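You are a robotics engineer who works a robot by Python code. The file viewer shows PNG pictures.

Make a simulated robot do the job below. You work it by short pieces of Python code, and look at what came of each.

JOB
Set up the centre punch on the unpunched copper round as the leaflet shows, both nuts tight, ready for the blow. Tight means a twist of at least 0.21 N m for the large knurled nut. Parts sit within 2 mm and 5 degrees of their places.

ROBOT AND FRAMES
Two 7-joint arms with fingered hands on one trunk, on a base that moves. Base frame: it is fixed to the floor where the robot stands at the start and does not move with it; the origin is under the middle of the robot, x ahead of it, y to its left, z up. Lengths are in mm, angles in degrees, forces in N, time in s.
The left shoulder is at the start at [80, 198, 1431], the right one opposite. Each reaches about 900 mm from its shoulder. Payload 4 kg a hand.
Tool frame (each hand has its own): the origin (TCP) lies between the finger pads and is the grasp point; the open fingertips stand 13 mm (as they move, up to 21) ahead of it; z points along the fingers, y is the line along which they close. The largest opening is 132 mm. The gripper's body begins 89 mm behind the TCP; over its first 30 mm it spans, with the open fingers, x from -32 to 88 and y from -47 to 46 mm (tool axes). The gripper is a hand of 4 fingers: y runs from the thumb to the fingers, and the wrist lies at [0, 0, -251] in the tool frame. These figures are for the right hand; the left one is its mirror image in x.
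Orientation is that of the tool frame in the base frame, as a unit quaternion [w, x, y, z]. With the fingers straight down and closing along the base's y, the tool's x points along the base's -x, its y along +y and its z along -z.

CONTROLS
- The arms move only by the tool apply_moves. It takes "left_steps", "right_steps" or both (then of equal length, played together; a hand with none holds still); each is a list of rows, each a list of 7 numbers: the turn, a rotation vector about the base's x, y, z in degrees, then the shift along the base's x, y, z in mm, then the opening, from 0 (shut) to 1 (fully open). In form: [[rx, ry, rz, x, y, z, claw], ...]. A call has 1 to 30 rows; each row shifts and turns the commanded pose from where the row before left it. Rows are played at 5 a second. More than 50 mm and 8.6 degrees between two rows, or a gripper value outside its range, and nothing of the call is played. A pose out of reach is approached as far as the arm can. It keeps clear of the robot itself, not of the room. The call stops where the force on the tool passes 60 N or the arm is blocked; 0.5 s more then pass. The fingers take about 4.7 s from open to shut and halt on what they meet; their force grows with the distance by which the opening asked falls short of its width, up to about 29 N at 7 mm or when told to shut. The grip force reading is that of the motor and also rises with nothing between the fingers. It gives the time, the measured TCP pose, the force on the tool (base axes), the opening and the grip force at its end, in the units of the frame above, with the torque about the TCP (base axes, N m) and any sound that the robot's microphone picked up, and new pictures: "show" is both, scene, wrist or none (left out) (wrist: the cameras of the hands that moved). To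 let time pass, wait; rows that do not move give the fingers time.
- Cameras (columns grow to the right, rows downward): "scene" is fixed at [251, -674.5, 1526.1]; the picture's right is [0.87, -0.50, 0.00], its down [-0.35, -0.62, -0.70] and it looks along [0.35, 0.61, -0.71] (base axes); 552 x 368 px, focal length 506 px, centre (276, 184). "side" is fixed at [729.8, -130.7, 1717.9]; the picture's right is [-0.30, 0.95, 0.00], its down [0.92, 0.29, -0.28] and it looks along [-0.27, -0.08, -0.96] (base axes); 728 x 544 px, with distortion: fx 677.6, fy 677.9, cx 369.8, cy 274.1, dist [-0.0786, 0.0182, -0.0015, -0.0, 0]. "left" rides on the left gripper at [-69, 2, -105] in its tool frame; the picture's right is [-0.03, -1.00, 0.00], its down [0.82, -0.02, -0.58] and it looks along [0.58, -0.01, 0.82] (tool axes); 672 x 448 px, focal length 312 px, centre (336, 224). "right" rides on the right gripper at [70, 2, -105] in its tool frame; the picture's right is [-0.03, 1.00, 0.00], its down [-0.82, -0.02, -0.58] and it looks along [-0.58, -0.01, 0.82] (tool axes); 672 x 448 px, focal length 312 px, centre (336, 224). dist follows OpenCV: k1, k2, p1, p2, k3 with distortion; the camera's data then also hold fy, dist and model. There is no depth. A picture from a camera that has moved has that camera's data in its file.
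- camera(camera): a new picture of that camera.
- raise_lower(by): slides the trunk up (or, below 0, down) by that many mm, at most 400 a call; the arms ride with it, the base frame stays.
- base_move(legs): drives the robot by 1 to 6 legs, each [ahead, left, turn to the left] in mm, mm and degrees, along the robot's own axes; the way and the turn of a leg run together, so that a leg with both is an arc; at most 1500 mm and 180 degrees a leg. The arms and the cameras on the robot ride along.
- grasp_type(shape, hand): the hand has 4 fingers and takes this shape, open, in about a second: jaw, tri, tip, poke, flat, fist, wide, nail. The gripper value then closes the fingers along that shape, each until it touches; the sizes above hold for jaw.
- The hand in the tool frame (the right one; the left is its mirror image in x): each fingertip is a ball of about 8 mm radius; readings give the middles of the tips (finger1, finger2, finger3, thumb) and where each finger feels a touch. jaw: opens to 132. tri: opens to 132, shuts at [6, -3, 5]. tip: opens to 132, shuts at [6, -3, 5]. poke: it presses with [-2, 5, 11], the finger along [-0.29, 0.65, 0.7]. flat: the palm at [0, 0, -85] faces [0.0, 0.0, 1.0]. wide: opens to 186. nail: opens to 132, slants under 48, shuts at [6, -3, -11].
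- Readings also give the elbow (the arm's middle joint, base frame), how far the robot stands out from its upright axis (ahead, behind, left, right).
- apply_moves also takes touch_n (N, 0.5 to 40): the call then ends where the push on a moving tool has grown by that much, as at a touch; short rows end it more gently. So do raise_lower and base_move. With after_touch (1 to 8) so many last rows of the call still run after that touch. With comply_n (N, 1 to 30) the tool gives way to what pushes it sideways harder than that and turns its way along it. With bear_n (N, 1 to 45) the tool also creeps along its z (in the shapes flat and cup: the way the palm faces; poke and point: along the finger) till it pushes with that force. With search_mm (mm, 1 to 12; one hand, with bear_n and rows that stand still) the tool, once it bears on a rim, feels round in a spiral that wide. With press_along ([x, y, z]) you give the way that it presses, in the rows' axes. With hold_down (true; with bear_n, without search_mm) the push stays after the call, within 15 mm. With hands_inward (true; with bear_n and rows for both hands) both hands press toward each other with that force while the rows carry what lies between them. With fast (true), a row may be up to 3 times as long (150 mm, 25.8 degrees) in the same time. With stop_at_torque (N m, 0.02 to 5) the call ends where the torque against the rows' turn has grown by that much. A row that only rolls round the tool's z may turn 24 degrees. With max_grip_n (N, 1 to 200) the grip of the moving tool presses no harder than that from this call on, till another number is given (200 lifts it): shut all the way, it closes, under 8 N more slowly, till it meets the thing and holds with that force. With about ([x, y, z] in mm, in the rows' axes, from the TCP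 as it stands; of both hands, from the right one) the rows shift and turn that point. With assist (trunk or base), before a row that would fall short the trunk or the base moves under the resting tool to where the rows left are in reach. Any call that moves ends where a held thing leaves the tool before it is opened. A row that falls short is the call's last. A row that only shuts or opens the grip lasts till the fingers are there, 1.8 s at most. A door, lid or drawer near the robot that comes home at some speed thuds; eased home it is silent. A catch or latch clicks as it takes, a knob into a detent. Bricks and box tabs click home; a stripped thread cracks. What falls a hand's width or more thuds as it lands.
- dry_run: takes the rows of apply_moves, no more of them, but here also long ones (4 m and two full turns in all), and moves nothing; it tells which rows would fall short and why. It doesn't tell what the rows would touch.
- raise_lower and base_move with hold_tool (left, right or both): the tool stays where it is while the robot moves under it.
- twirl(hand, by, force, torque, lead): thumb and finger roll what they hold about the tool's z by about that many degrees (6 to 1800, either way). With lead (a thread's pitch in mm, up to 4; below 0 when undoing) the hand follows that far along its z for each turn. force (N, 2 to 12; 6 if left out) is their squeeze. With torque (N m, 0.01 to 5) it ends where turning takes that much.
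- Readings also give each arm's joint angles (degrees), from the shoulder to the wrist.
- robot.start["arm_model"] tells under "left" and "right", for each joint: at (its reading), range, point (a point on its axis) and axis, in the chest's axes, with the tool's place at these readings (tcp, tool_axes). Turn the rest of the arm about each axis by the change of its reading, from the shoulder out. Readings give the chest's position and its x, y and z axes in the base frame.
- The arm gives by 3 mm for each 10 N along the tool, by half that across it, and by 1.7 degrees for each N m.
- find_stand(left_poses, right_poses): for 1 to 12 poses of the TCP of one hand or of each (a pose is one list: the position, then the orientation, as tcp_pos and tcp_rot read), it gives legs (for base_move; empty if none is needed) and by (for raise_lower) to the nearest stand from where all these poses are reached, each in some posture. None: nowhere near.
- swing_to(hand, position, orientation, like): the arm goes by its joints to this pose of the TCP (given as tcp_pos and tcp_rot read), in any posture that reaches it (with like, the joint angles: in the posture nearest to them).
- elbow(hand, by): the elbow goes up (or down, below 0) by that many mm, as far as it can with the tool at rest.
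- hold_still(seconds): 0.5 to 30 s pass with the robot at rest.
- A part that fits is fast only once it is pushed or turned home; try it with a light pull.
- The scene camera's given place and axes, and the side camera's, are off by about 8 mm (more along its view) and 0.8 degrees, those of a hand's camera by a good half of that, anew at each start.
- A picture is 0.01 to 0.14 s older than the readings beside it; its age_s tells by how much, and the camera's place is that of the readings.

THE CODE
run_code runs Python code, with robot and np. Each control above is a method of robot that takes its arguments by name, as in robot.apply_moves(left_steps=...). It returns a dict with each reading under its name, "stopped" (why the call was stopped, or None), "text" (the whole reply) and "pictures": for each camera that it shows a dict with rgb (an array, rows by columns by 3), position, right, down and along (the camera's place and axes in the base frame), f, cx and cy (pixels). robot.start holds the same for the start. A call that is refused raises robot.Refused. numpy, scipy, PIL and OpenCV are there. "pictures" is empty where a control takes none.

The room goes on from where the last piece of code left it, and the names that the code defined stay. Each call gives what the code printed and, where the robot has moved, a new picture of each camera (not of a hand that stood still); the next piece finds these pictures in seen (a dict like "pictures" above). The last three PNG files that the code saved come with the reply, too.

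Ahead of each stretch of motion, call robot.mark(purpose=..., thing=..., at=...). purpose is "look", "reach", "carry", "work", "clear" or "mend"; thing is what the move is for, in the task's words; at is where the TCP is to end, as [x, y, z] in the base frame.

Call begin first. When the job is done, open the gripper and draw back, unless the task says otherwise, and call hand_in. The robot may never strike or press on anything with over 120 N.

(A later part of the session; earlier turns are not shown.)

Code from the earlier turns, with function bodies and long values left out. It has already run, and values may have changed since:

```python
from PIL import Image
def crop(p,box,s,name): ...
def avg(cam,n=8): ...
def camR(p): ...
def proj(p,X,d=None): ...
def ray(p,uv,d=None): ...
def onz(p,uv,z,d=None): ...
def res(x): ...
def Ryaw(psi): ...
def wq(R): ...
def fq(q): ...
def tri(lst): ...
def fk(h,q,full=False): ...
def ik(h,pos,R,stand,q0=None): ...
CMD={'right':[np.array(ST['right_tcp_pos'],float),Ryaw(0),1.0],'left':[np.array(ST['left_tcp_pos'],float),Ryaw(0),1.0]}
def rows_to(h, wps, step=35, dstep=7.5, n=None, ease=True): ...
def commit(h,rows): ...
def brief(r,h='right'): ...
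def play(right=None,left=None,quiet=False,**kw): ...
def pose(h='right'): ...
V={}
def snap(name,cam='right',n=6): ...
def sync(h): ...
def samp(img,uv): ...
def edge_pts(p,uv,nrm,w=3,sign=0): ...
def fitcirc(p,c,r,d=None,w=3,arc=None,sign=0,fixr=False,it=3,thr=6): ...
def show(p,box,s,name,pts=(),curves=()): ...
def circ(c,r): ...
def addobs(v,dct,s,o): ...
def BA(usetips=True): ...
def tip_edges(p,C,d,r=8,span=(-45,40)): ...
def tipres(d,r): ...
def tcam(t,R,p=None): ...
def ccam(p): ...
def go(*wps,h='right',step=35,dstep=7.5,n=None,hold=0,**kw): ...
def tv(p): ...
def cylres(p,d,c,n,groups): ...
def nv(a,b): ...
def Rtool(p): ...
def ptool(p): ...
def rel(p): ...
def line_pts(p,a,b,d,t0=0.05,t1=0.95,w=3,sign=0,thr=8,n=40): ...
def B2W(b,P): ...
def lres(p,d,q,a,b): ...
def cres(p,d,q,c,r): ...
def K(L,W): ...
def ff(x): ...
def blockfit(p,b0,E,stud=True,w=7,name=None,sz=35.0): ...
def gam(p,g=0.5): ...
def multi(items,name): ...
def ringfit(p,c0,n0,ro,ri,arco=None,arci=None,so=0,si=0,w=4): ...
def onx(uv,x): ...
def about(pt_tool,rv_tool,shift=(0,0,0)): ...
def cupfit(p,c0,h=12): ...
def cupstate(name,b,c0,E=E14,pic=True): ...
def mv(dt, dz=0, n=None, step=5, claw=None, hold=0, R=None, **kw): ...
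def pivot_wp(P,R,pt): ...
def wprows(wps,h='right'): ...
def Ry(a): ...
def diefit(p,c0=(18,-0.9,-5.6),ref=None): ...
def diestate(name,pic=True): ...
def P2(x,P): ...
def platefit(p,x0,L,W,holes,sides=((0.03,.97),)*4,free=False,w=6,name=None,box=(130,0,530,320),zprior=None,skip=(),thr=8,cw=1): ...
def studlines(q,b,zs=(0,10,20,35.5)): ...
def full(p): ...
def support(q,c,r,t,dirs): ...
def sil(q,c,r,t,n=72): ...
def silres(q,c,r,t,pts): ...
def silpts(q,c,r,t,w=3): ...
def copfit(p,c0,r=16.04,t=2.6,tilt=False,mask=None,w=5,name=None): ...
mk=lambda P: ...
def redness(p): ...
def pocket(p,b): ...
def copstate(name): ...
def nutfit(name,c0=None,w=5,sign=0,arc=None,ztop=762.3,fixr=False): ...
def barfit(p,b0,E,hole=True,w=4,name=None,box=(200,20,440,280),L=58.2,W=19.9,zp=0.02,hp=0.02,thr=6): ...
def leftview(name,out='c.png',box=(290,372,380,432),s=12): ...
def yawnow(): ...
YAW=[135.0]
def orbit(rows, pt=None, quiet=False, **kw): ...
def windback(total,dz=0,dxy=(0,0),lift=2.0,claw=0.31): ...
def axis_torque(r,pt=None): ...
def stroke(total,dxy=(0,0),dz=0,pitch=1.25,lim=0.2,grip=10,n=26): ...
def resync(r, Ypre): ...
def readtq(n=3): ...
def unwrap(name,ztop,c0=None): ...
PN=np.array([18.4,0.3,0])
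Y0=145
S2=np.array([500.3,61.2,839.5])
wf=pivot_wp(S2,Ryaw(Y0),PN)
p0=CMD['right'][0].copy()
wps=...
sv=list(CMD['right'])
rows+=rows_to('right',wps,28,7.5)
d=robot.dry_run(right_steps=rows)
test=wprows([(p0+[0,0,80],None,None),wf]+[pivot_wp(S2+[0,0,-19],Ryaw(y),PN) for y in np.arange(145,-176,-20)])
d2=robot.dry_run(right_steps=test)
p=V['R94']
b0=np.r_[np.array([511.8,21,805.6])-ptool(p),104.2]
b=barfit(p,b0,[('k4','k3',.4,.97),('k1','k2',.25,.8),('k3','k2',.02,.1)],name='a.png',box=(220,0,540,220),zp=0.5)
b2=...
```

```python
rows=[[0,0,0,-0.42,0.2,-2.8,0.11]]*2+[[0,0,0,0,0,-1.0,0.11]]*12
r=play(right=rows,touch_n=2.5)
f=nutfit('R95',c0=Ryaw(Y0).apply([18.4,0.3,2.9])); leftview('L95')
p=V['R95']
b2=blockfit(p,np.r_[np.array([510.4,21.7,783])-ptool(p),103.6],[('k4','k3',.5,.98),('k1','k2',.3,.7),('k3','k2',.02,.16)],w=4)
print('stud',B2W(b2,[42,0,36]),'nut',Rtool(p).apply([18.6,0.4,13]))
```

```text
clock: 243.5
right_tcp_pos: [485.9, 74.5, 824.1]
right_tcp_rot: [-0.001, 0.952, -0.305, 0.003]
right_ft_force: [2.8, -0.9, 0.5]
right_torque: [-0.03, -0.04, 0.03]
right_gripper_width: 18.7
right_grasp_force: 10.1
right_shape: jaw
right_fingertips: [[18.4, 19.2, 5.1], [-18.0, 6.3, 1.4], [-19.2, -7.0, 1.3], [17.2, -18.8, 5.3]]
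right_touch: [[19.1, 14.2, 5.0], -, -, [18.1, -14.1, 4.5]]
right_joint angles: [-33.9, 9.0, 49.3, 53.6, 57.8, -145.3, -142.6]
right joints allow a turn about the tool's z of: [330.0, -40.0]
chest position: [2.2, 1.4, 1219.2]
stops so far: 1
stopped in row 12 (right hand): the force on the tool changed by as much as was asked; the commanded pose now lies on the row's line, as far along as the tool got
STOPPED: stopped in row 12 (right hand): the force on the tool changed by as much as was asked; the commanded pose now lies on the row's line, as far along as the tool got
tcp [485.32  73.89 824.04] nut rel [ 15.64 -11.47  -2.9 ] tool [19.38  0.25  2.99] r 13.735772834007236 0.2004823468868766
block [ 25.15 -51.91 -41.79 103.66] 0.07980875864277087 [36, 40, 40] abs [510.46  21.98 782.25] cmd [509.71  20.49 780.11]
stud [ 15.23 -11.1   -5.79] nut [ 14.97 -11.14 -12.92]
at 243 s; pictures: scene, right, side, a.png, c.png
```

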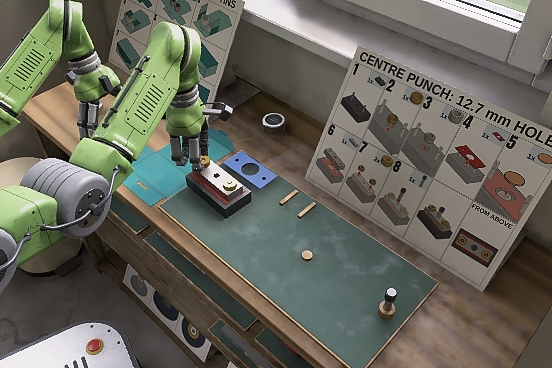

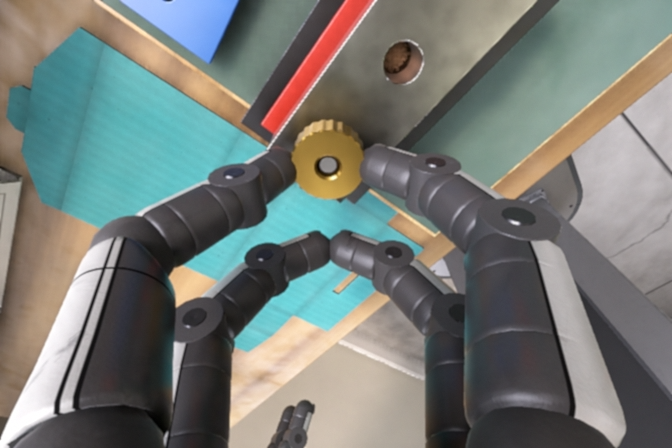

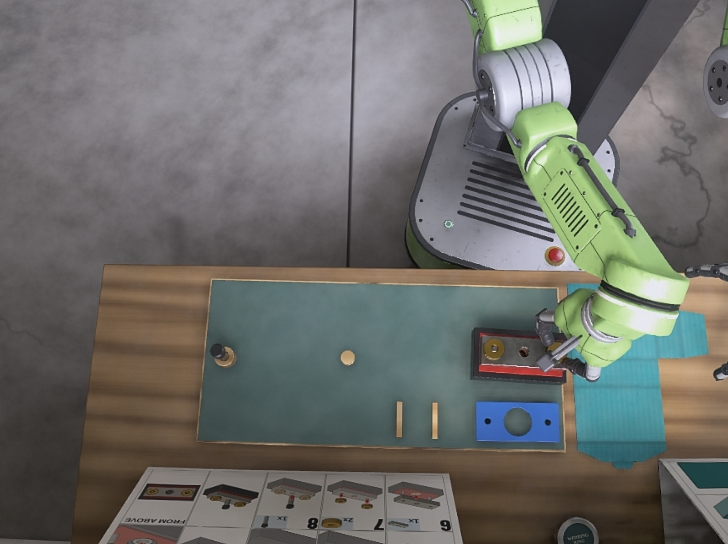

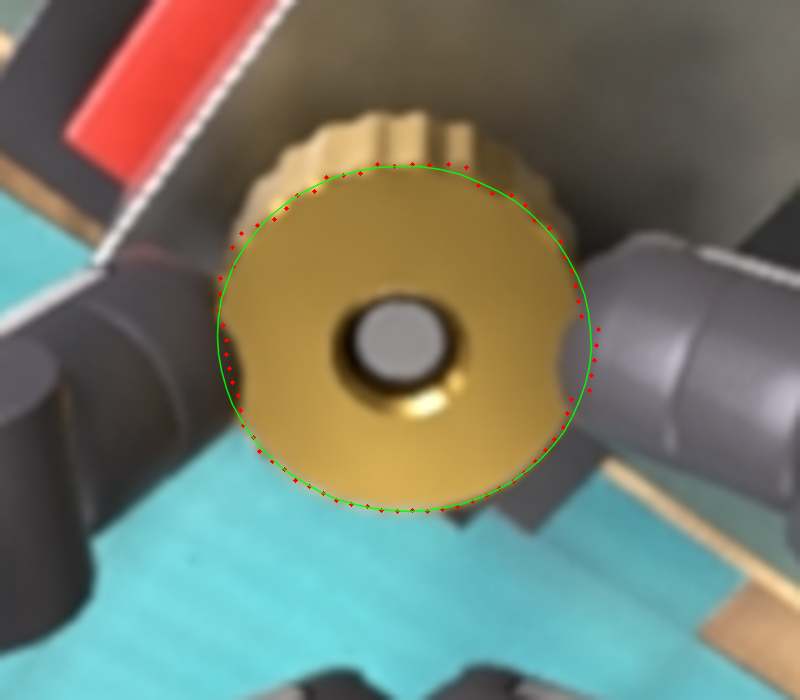

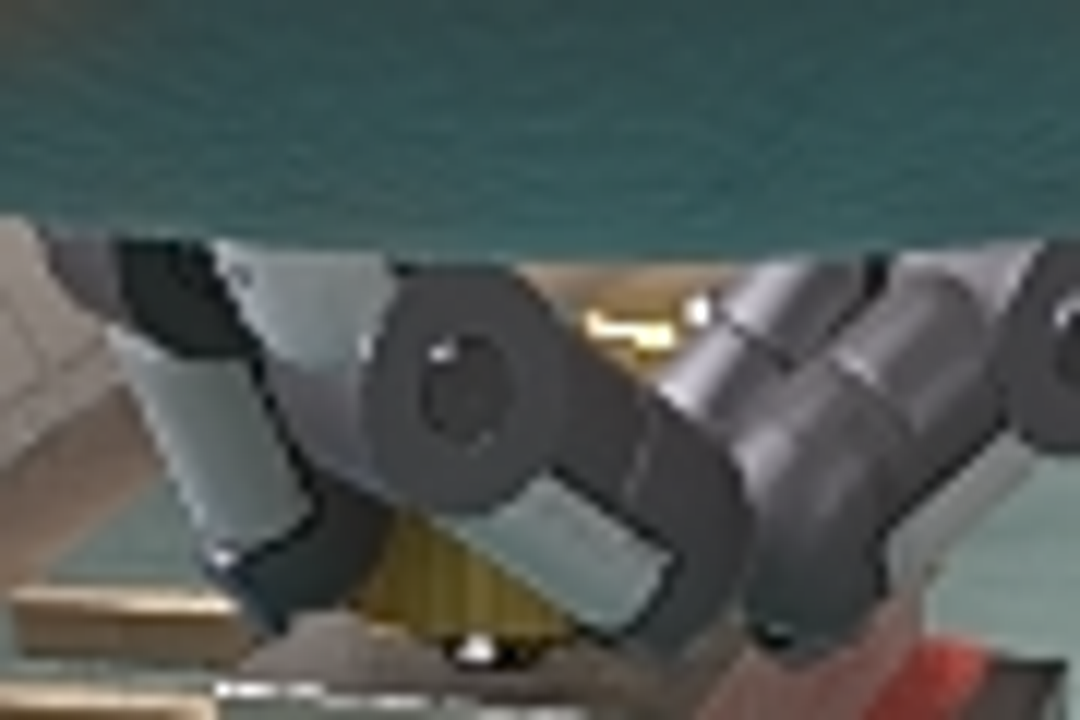

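```python
CMD['right'][0][2]=824.3
robot.mark(purpose='work',thing='second knurled nut',at=[500.,62.,820.])
rows=[[0,0,-a,0,0,0,0.11] for a in [2,5]+[8.4]*15+[7]]
rows[0][3:5]=[0.9,-0.3]
Ypre=YAW[0]; r=orbit(rows,bear_n=3,stop_at_torque=0.18)
if r['stopped']: resync(r,Ypre)
f=nutfit('R96',c0=CMD['right'][1].apply([18.4,0.3,2.9])); leftview('L96'); print(CMD['right'][0],YAW)
F=np.array(r['right_ft_force'])
if not r['stopped'] and np.hypot(*F[:2])<5:
    rows=[[0,0,-a,0,0,0,0.11] for a in [7]+[8.4]*20+[5]]
    rows[0][3:5]=list(0.2*F[:2])
    Ypre=YAW[0]; r=orbit(rows,bear_n=2.5,stop_at_torque=0.2)
    if r['stopped']: resync(r,Ypre)
    f=nutfit('R97',c0=CMD['right'][1].apply([18.4,0.3,2.9])); leftview('L97'); print(CMD['right'][0],YAW)
```

```text
clock: 247.6
right_tcp_pos: [520.0, 63.2, 822.7]
right_tcp_rot: [-0.003, -0.039, 0.999, -0.001]
right_ft_force: [2.1, -0.5, 3.2]
right_torque: [-0.01, 0.06, 0.03]
right_gripper_width: 18.6
right_grasp_force: 9.8
right_shape: jaw
right_fingertips: [[18.3, 18.5, 5.2], [-18.0, 6.3, 1.4], [-19.2, -7.0, 1.3], [17.2, -18.8, 5.3]]
right_touch: [[18.0, 13.4, 5.7], -, -, [18.0, -14.3, 6.0]]
right_joint angles: [-30.7, 11.4, 65.4, 24.2, 44.9, -126.6, -18.9]
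right joints allow a turn about the tool's z of: [190.0, -170.0]
chest position: [1.7, 1.7, 1219.3]
stops so far: 1
tcp [520.53  63.44 822.63] nut rel [-17.7   -1.74  -2.9 ] tool [17.76 -0.37  3.01] r 13.813050802478008 0.07744831523737972
[518.72  62.6  824.3 ] [np.float64(5.0)]
clock: 252.4
right_tcp_pos: [482.2, 61.5, 824.0]
right_tcp_rot: [-0.001, 0.999, 0.039, 0.001]
right_ft_force: [-1.6, -1.8, 2.9]
right_torque: [0.02, -0.05, -0.02]
right_gripper_width: 19.0
right_grasp_force: 10.0
right_shape: jaw
right_fingertips: [[17.9, 19.3, 5.2], [-18.0, 6.3, 1.4], [-19.2, -7.0, 1.3], [19.9, -18.6, 5.4]]
right_touch: [[18.6, 13.9, 5.4], -, -, [17.8, -12.5, 4.6]]
right_joint angles: [-32.7, 1.3, 90.6, 1.2, 37.6, -113.7, 155.7]
right joints allow a turn about the tool's z of: [10.0, -360.0]
chest position: [2.3, 1.9, 1219.8]
stops so far: 1
tcp [481.96  61.05 822.75] nut rel [18.07  0.82 -2.9 ] tool [18.07  0.59  2.92] r 13.685370046533219 0.21804701441647012
[482.42  59.9  824.3 ] [np.float64(-175.00000000000003)]
at 252 s; pictures: scene, right, side, a.png, c.png
```

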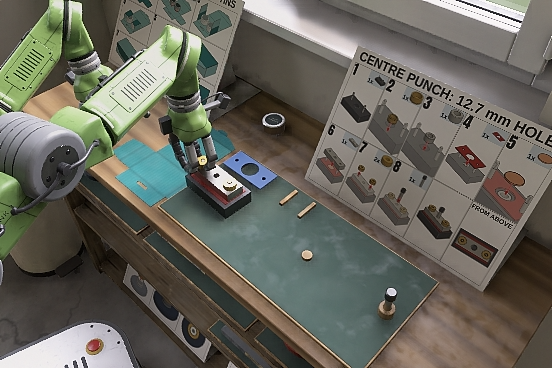

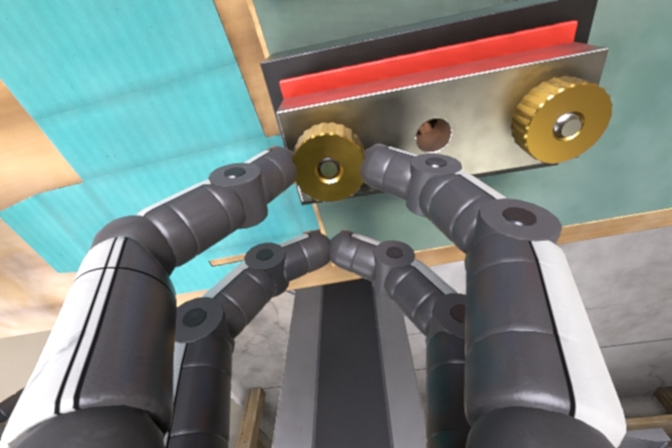

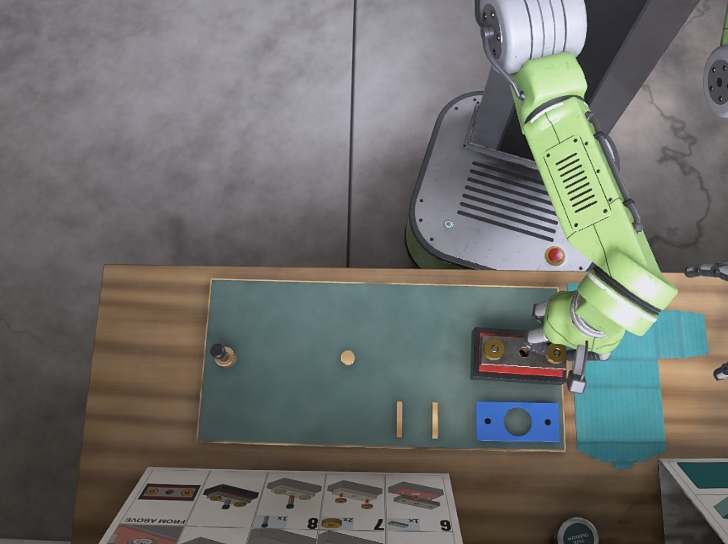

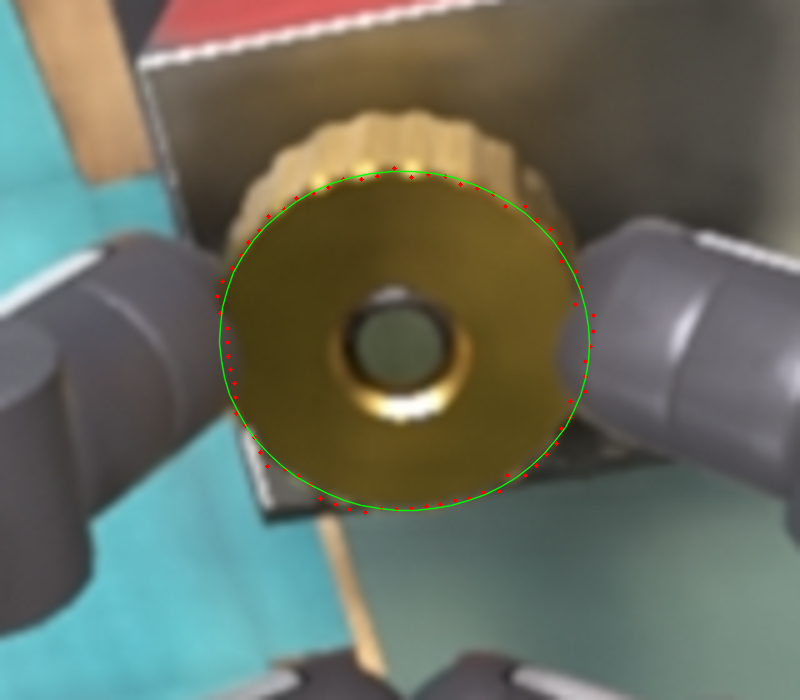

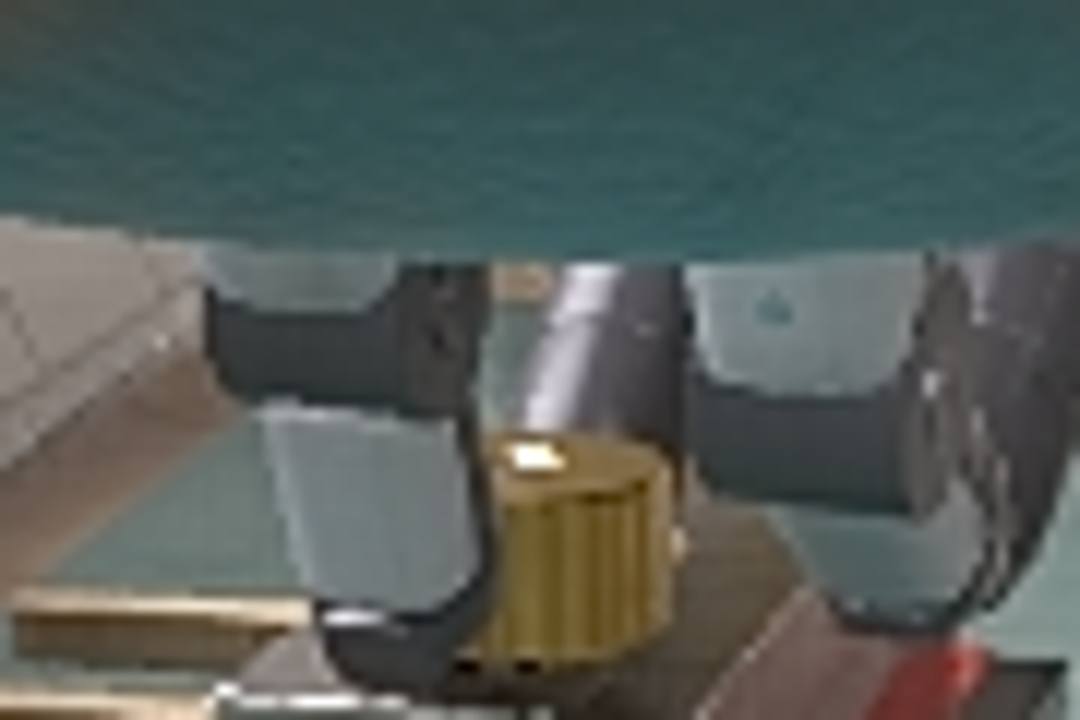

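```python
CMD['right'][0][2]=822.2
P_=CMD['right'][0]+CMD['right'][1].apply(PN); print(P_)
PN=np.array([18.0,0.0,0]); print(CMD['right'][0]+CMD['right'][1].apply(PN))
r=windback(320,dz=-0.7,dxy=(0.1,0.0),lift=2.5)
f=nutfit('R98',ztop=819.5); leftview('L98'); print(CMD['right'][0],YAW)
```

```text
[500.78  61.2  822.2 ]
[500.36  61.46 822.2 ]
clock: 258.6
right_tcp_pos: [487.0, 72.7, 822.0]
right_tcp_rot: [0.0, 0.952, -0.306, 0.002]
right_ft_force: [0.2, -0.7, 0.8]
right_torque: [-0.02, 0.0, -0.02]
right_gripper_width: 39.8
right_grasp_force: 0.0
right_shape: jaw
right_fingertips: [[18.0, 28.0, 5.3], [-17.8, 28.1, 4.9], [-18.3, -28.0, 4.8], [17.8, -29.3, 6.2]]
right_joint angles: [-33.8, 7.9, 52.3, 50.5, 56.1, -143.2, -144.3]
right joints allow a turn about the tool's z of: [330.0, -40.0]
chest position: [2.4, 1.5, 1217.6]
stops so far: 1
tcp [486.23  72.18 821.77] nut rel [14.78 -9.17 -2.27] tool [17.34 -1.14  2.36] r 13.860603882132256 0.16761535173338693
[485.71  71.79 821.5 ] [np.float64(144.99999999999997)]
at 259 s; pictures: scene, right, side, a.png, c.png
```

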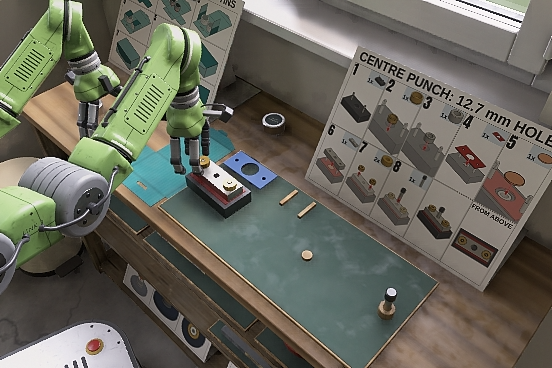

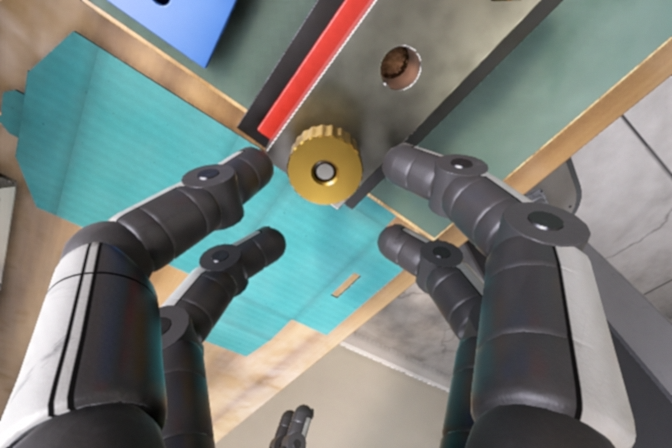

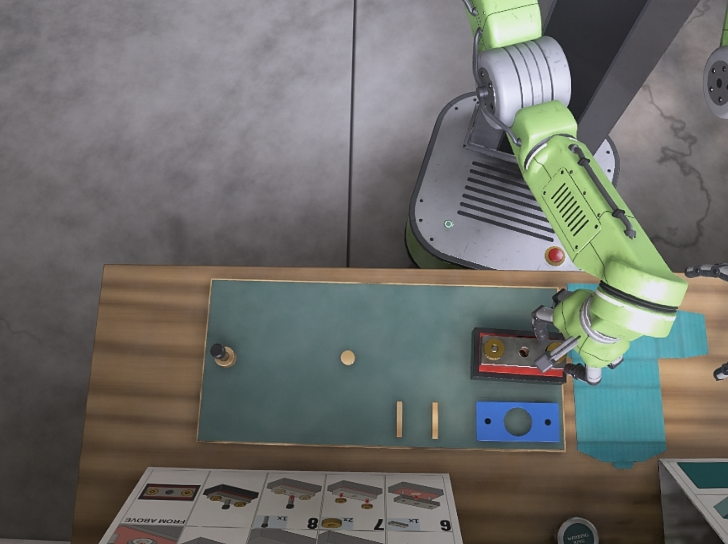

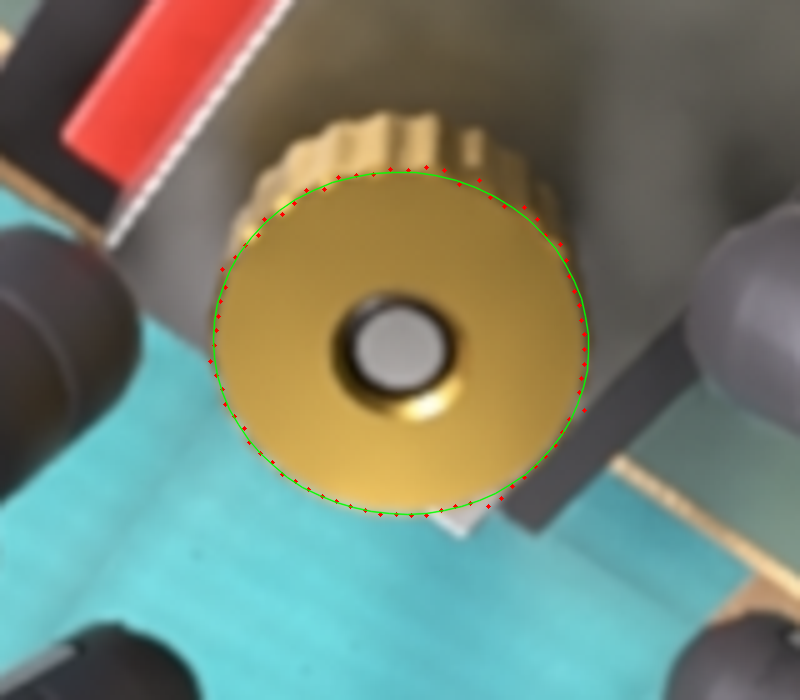

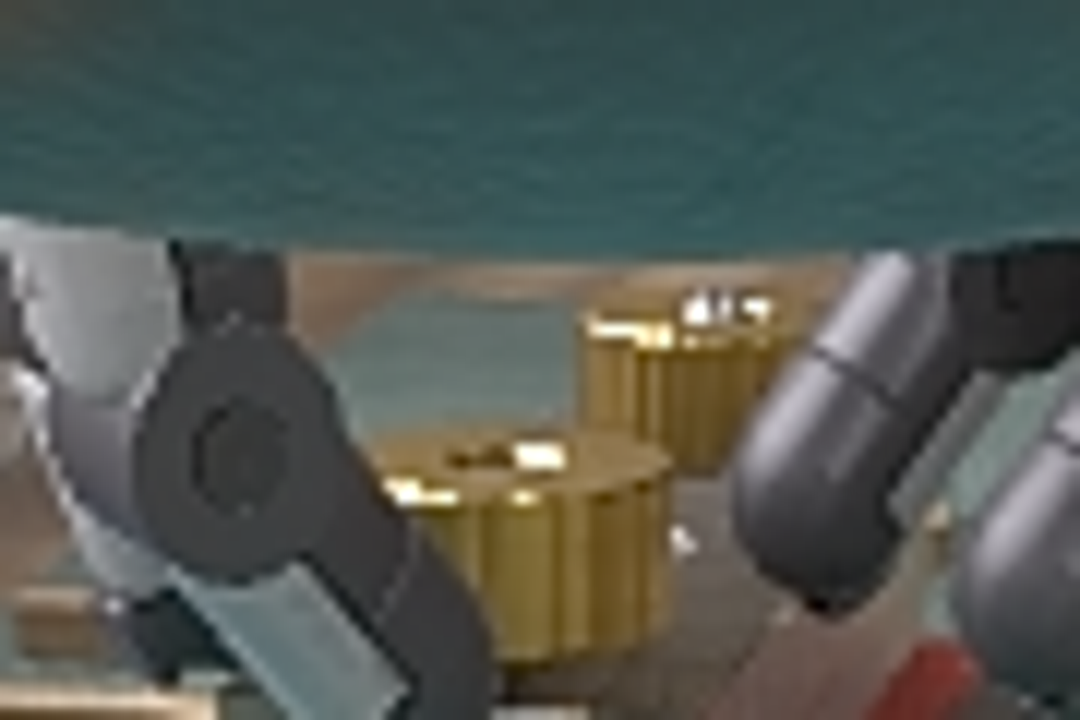

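```python
Ypre=YAW[0]
r=stroke(320,dxy=(0.0,0.4),dz=0,pitch=1.1)
if r['stopped']: resync(r,Ypre)
f=nutfit('R99',ztop=818.4); leftview('L99','b.png'); print(CMD['right'][0],YAW,axis_torque(r))
if not r['stopped'] and axis_torque(r)<0.12:
    r=windback(320,dz=0.2,lift=3.0)
    f=nutfit('R100',ztop=818.4); leftview('L100'); print(CMD['right'][0],YAW)
```

```text
grip 10.1 [[18.2, 18.3, 4.8], [-18.3, 6.0, -0.1], [-17.4, -6.6, -0.1], [17.6, -20.3, 5.7]] [1.9, 0.4, 0.6]
clock: 266.7
right_tcp_pos: [483.0, 60.7, 821.2]
right_tcp_rot: [0.002, 0.999, 0.039, 0.001]
right_ft_force: [0.7, -0.3, -0.5]
right_torque: [0.02, 0.07, 0.02]
right_gripper_width: 19.7
right_grasp_force: 9.8
right_shape: jaw
right_fingertips: [[17.2, 18.7, 5.8], [-18.2, 6.5, 1.0], [-17.5, -7.3, 1.4], [18.7, -18.7, 3.9]]
right_touch: [[18.0, 14.0, 5.4], -, -, [19.9, -14.1, 5.7]]
right_joint angles: [-32.9, -0.6, 86.6, 11.0, 40.3, -119.4, 158.9]
right joints allow a turn about the tool's z of: [10.0, -360.0]
chest position: [2.5, 0.6, 1216.0]
stops so far: 1
tcp [482.85  60.87 821.14] nut rel [17.44  1.22 -2.74] tool [17.47  0.15  2.77] r 13.833245976813632 0.2737172104999095
[482.52  60.3  820.52] [np.float64(-175.00000000000009)] 0.026477613728315905
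clock: 273.5
right_tcp_pos: [486.3, 71.9, 821.1]
right_tcp_rot: [0.001, 0.953, -0.303, 0.001]
right_ft_force: [-0.4, 0.3, 0.7]
right_torque: [0.0, -0.01, -0.01]
right_gripper_width: 40.4
right_grasp_force: 0.1
right_shape: jaw
right_fingertips: [[18.0, 29.6, 4.9], [-17.8, 28.3, 5.0], [-17.9, -27.9, 4.9], [19.1, -28.9, 5.9]]
right_joint angles: [-33.7, 12.5, 40.9, 60.9, 63.3, -151.9, -137.6]
right joints allow a turn about the tool's z of: [330.0, -40.0]
chest position: [2.0, 0.6, 1216.0]
stops so far: 1
tcp [486.32  71.92 820.76] nut rel [14.66 -9.37 -2.36] tool [17.37 -0.85  2.4 ] r 13.733143719452334 0.2116052483934201
[485.71  72.19 820.72] [np.float64(144.99999999999991)]
at 274 s; pictures: scene, side, b.png, a.png, c.png
```

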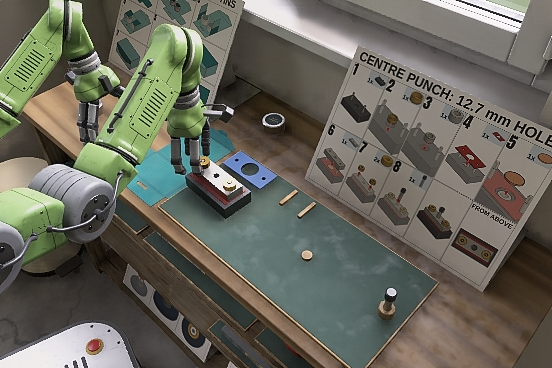

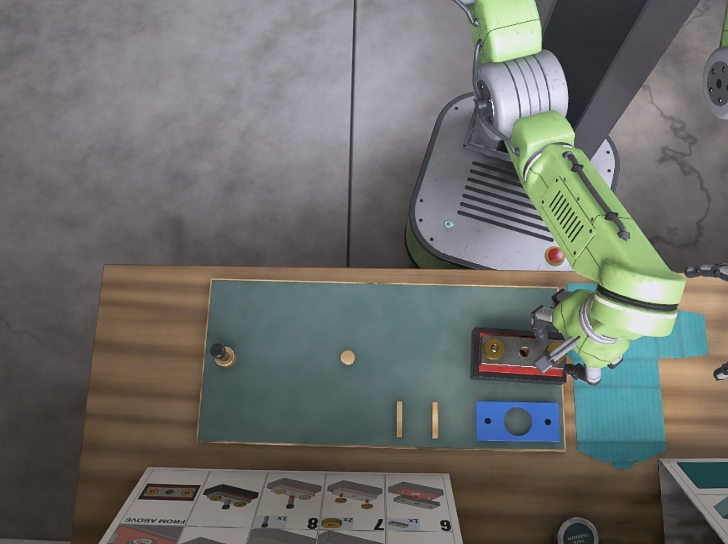

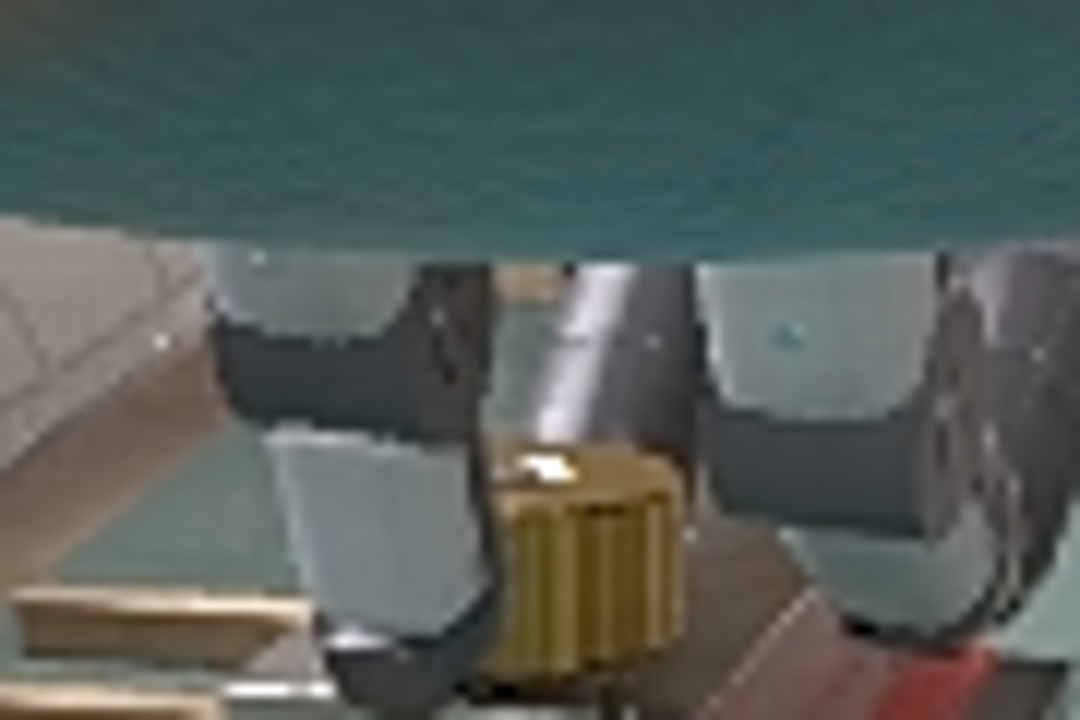

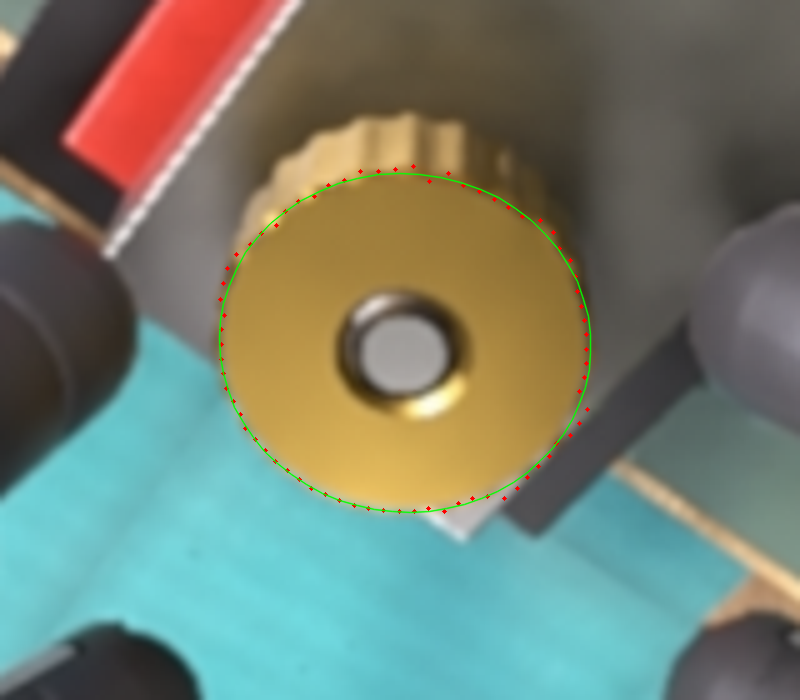

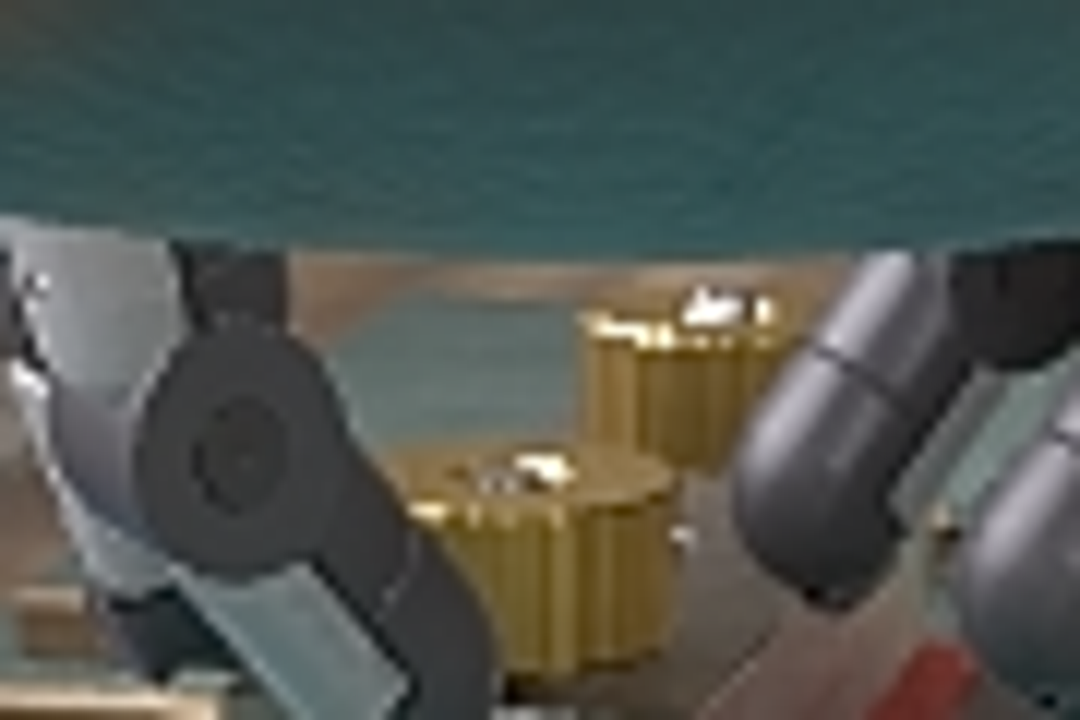

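```python
Ypre=YAW[0]
r=orbit([[0,0,0,0,0,0,0.24],[0,0,0,0,0,0,0.11]],max_grip_n=10,quiet=True)
ft=np.array(r['right_fingertips']); print(ft,r['right_grasp_force'])
if ft[0,1]-ft[3,1]<41.5:
    w=np.ones(26); w[0]=w[-1]=0.4; w=w/w.sum()*320
    r=orbit([[0,0,-a,0,0,-a*0.6/360,0.11] for a in w],fast=True,stop_at_torque=0.2)
    if r['stopped']: resync(r,Ypre)
    f=nutfit('R101',ztop=817.3); leftview('L101','b.png'); print(CMD['right'][0],YAW,axis_torque(r))
    if not r['stopped'] and axis_torque(r)<0.12:
        r=windback(325,dz=0.4,lift=3.0)
        f=nutfit('R102',ztop=817.3); leftview('L102'); print(CMD['right'][0],YAW)
```

```text
[[ 17.9  17.8   5.3]
 [-17.9   6.3   0.9]
 [-17.8  -6.2   0.6]
 [ 18.7 -20.    5.2]] 9.8
clock: 280.9
right_tcp_pos: [482.0, 59.9, 819.8]
right_tcp_rot: [0.0, 0.999, 0.043, 0.001]
right_ft_force: [0.0, -0.7, 0.2]
right_torque: [-0.02, 0.02, 0.09]
right_gripper_width: 20.5
right_grasp_force: 10.2
right_shape: jaw
right_fingertips: [[17.9, 17.8, 5.3], [-17.9, 6.3, 0.9], [-17.8, -6.2, 0.6], [18.0, -18.8, 5.5]]
right_touch: [[19.1, 13.7, 5.9], -, -, [17.6, -14.3, 4.9]]
right_joint angles: [-32.8, 1.0, 91.4, 1.2, 37.6, -114.3, 155.7]
right joints allow a turn about the tool's z of: [10.0, -360.0]
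chest position: [2.3, 0.3, 1216.0]
stops so far: 1
tcp [482.16  59.51 820.39] nut rel [17.4   1.37 -3.09] tool [17.44  0.11  3.12] r 13.736214562231337 0.2586937639257316
[482.52  60.3  820.19] [np.float64(-175.00000000000014)] 0.10255205319595599
clock: 287.0
right_tcp_pos: [484.8, 71.2, 822.8]
right_tcp_rot: [0.0, 0.966, -0.26, 0.003]
right_ft_force: [-0.2, 0.1, 0.5]
right_torque: [0.0, 0.03, 0.01]
right_gripper_width: 41.2
right_grasp_force: 0.1
right_shape: jaw
right_fingertips: [[18.1, 28.0, 5.1], [-18.8, 29.2, 6.7], [-18.3, -28.6, 5.0], [17.6, -28.2, 4.9]]
right_joint angles: [-33.7, 7.3, 53.3, 50.6, 56.7, -143.9, -149.4]
right joints allow a turn about the tool's z of: [340.0, -40.0]
chest position: [2.2, 1.6, 1215.3]
stops so far: 1
tcp [485.    70.72 822.72] nut rel [14.84 -8.08 -5.42] tool [16.87 -0.44  5.51] r 13.842823102403207 0.1735400805811267
[484.87  70.86 820.59] [np.float64(149.99999999999986)]
at 287 s; pictures: scene, right, side, b.png, a.png, c.png
```

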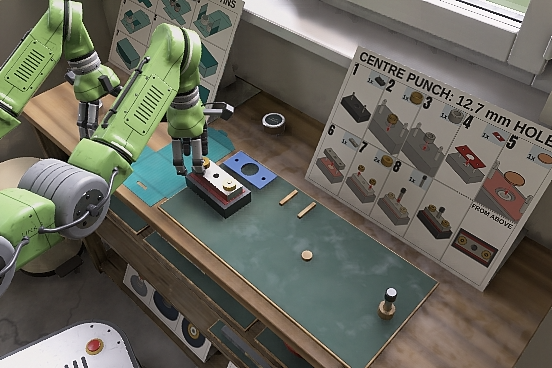

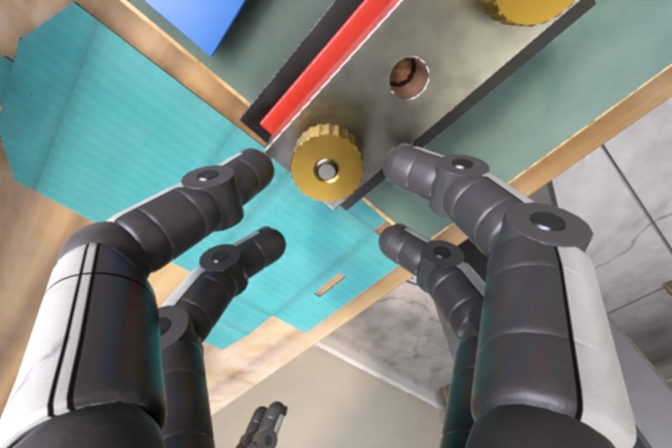

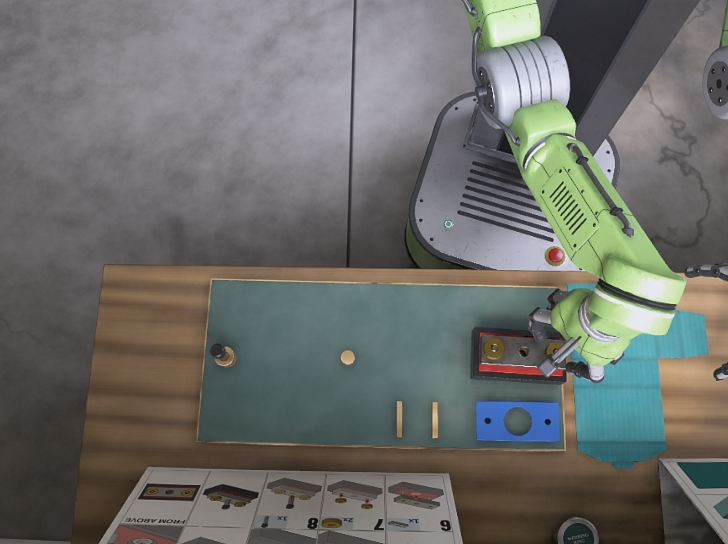

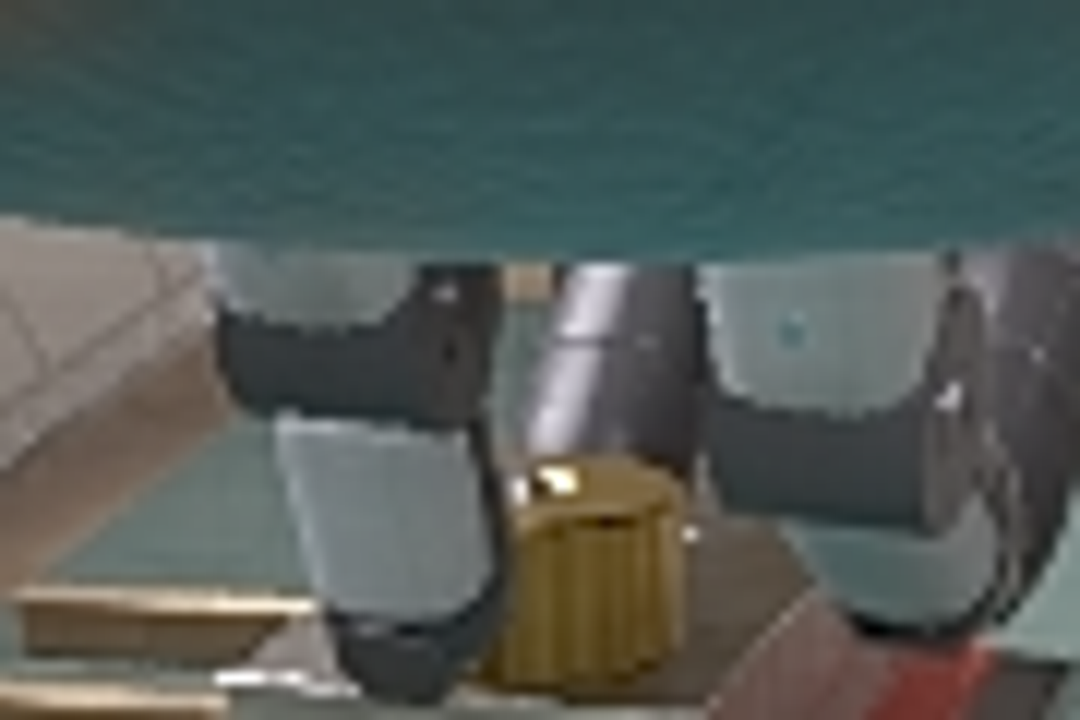

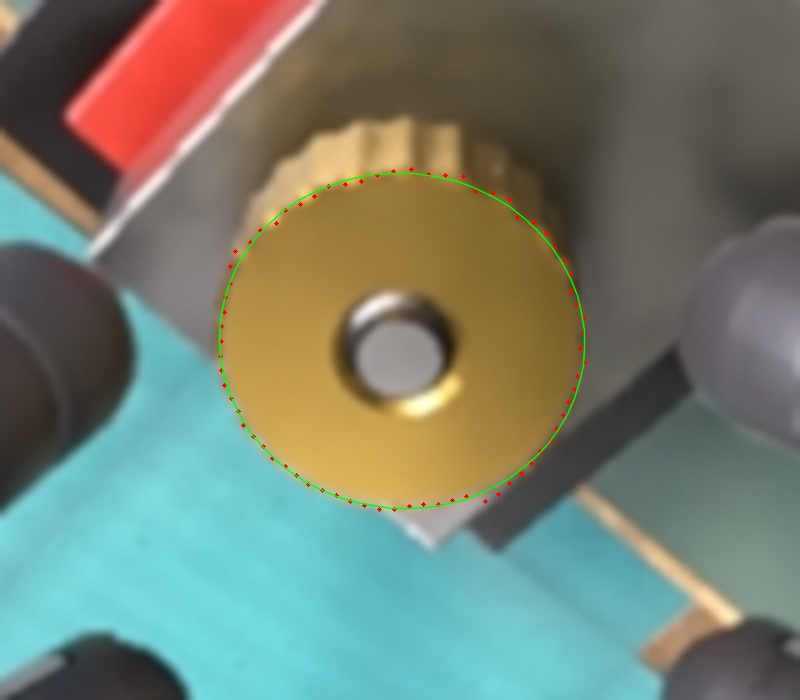

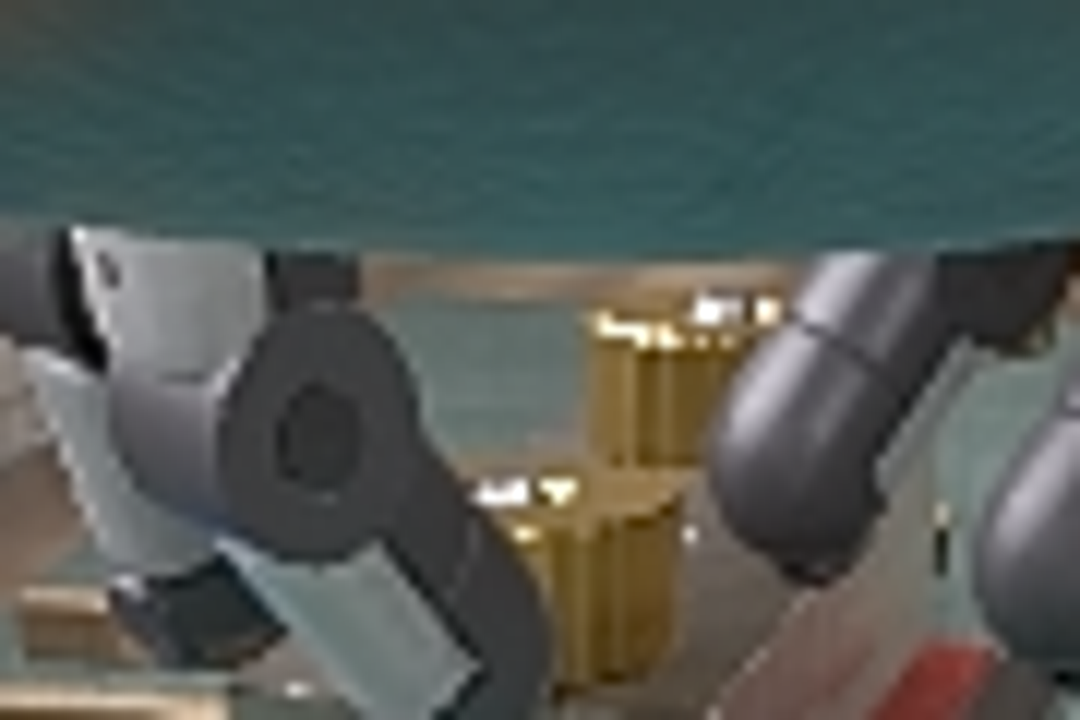

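```python
r=orbit([[0,0,0,-0.5,0.5,-0.3,0.25]])
f=nutfit('R103',ztop=817.3)
```

```text
clock: 287.8
right_tcp_pos: [484.0, 71.8, 821.6]
right_tcp_rot: [0.0, 0.965, -0.261, 0.003]
right_ft_force: [0.1, 0.4, 0.1]
right_torque: [0.02, 0.04, 0.01]
right_gripper_width: 31.8
right_grasp_force: 0.0
right_shape: jaw
right_fingertips: [[17.9, 23.1, 5.3], [-17.4, 23.4, 5.1], [-18.2, -22.5, 4.9], [16.9, -23.2, 5.7]]
right_joint angles: [-33.8, 7.3, 53.1, 50.7, 56.5, -143.7, -149.4]
right joints allow a turn about the tool's z of: [340.0, -40.0]
chest position: [2.3, 1.6, 1215.3]
stops so far: 1
tcp [484.62  71.36 820.64] nut rel [15.77 -9.1  -3.34] tool [18.19 -0.06  3.45] r 13.724528009820913 0.19556553687428035
at 288 s; pictures: scene, right, side, a.png
```

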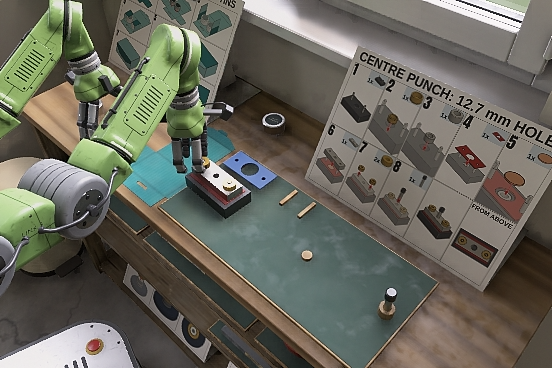

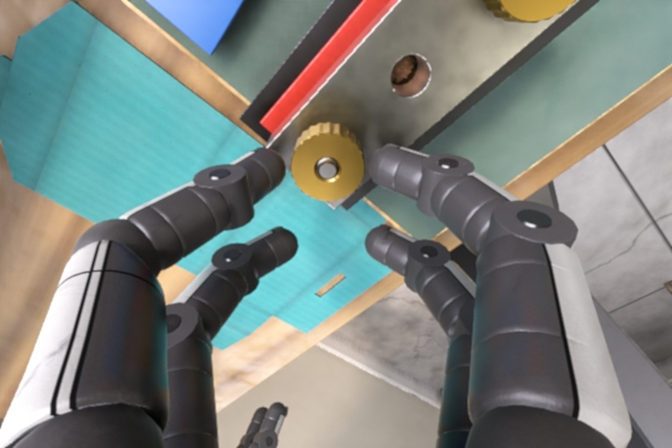

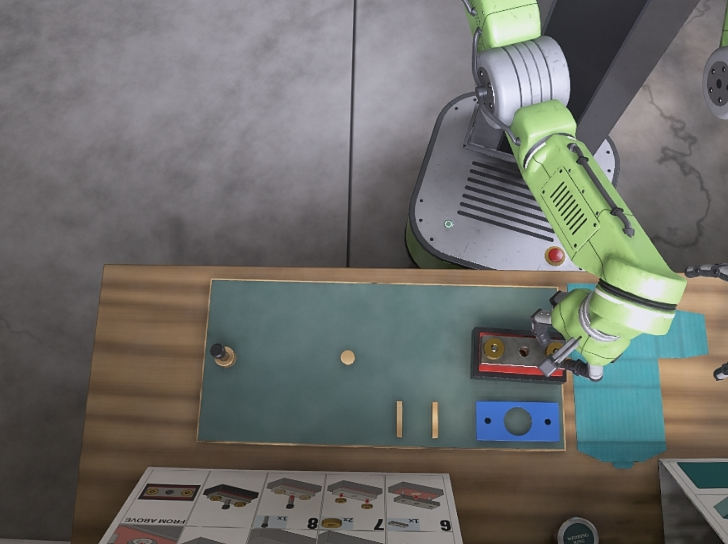

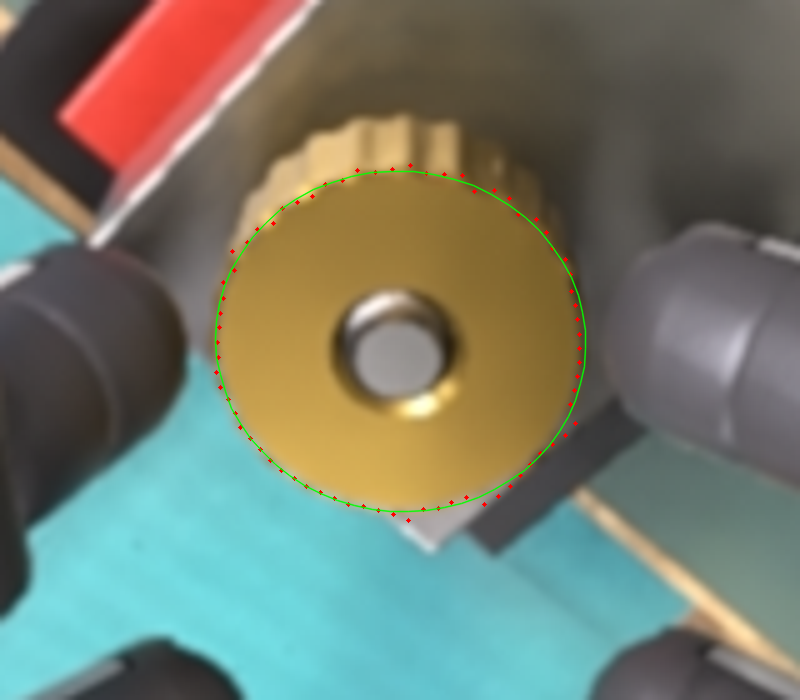

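```python
Ypre=YAW[0]
r=orbit([[0,0,0,0,0,0,0.09],[0,0,0,0,0,0,0.09]],max_grip_n=16,quiet=True)
ft=np.array(r['right_fingertips']); print(ft,r['right_grasp_force'])
if ft[0,1]-ft[3,1]<41.5:
    w=np.ones(30); w[0]=w[-1]=0.4; w=w/w.sum()*240
    r=orbit([[0,0,-a,0,0,-a*0.7/360,0.09] for a in w],stop_at_torque=0.18)
    if r['stopped']: resync(r,Ypre)
f=nutfit('R104',ztop=816.6); leftview('L104'); print(CMD['right'][0],YAW,axis_torque(r))
```

```text
[[ 17.8  17.7   5. ]
 [-17.4   5.6   0. ]
 [-17.4  -4.7  -0.2]
 [ 17.8 -19.8   4.8]] 16.4
clock: 292.9
right_tcp_pos: [515.1, 68.6, 821.1]
right_tcp_rot: [-0.004, -0.198, 0.98, -0.001]
right_ft_force: [-3.1, -1.5, 0.0]
right_torque: [0.0, 0.0, 0.0]
right_gripper_width: 18.6
right_grasp_force: 15.9
right_shape: jaw
right_fingertips: [[17.8, 17.7, 5.0], [-17.4, 5.6, 0.0], [-17.4, -4.7, -0.2], [19.2, -19.1, 5.3]]
right_touch: [[16.3, 11.7, 4.2], -, -, [17.4, -13.7, 5.3]]
right_joint angles: [-31.4, 11.1, 66.8, 22.9, 44.8, -126.3, -36.8]
right joints allow a turn about the tool's z of: [210.0, -160.0]
chest position: [1.7, 1.6, 1215.3]
stops so far: 1
stopped in row 18 (right hand): the torque grew by the amount asked; the commanded pose is now the measured one
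STOPPED: stopped in row 18 (right hand): the torque grew by the amount asked; the commanded pose is now the measured one
tcp [516.08  68.12 821.27] nut rel [-14.12  -5.7   -4.67] tool [15.19  0.22  4.8 ] r 14.734254411954117 0.3477050342624164
[516.54  69.35 819.82] [np.float64(22.84455335244536)] -0.0032187985361709914
at 293 s; pictures: scene, right, side, a.png, c.png
```

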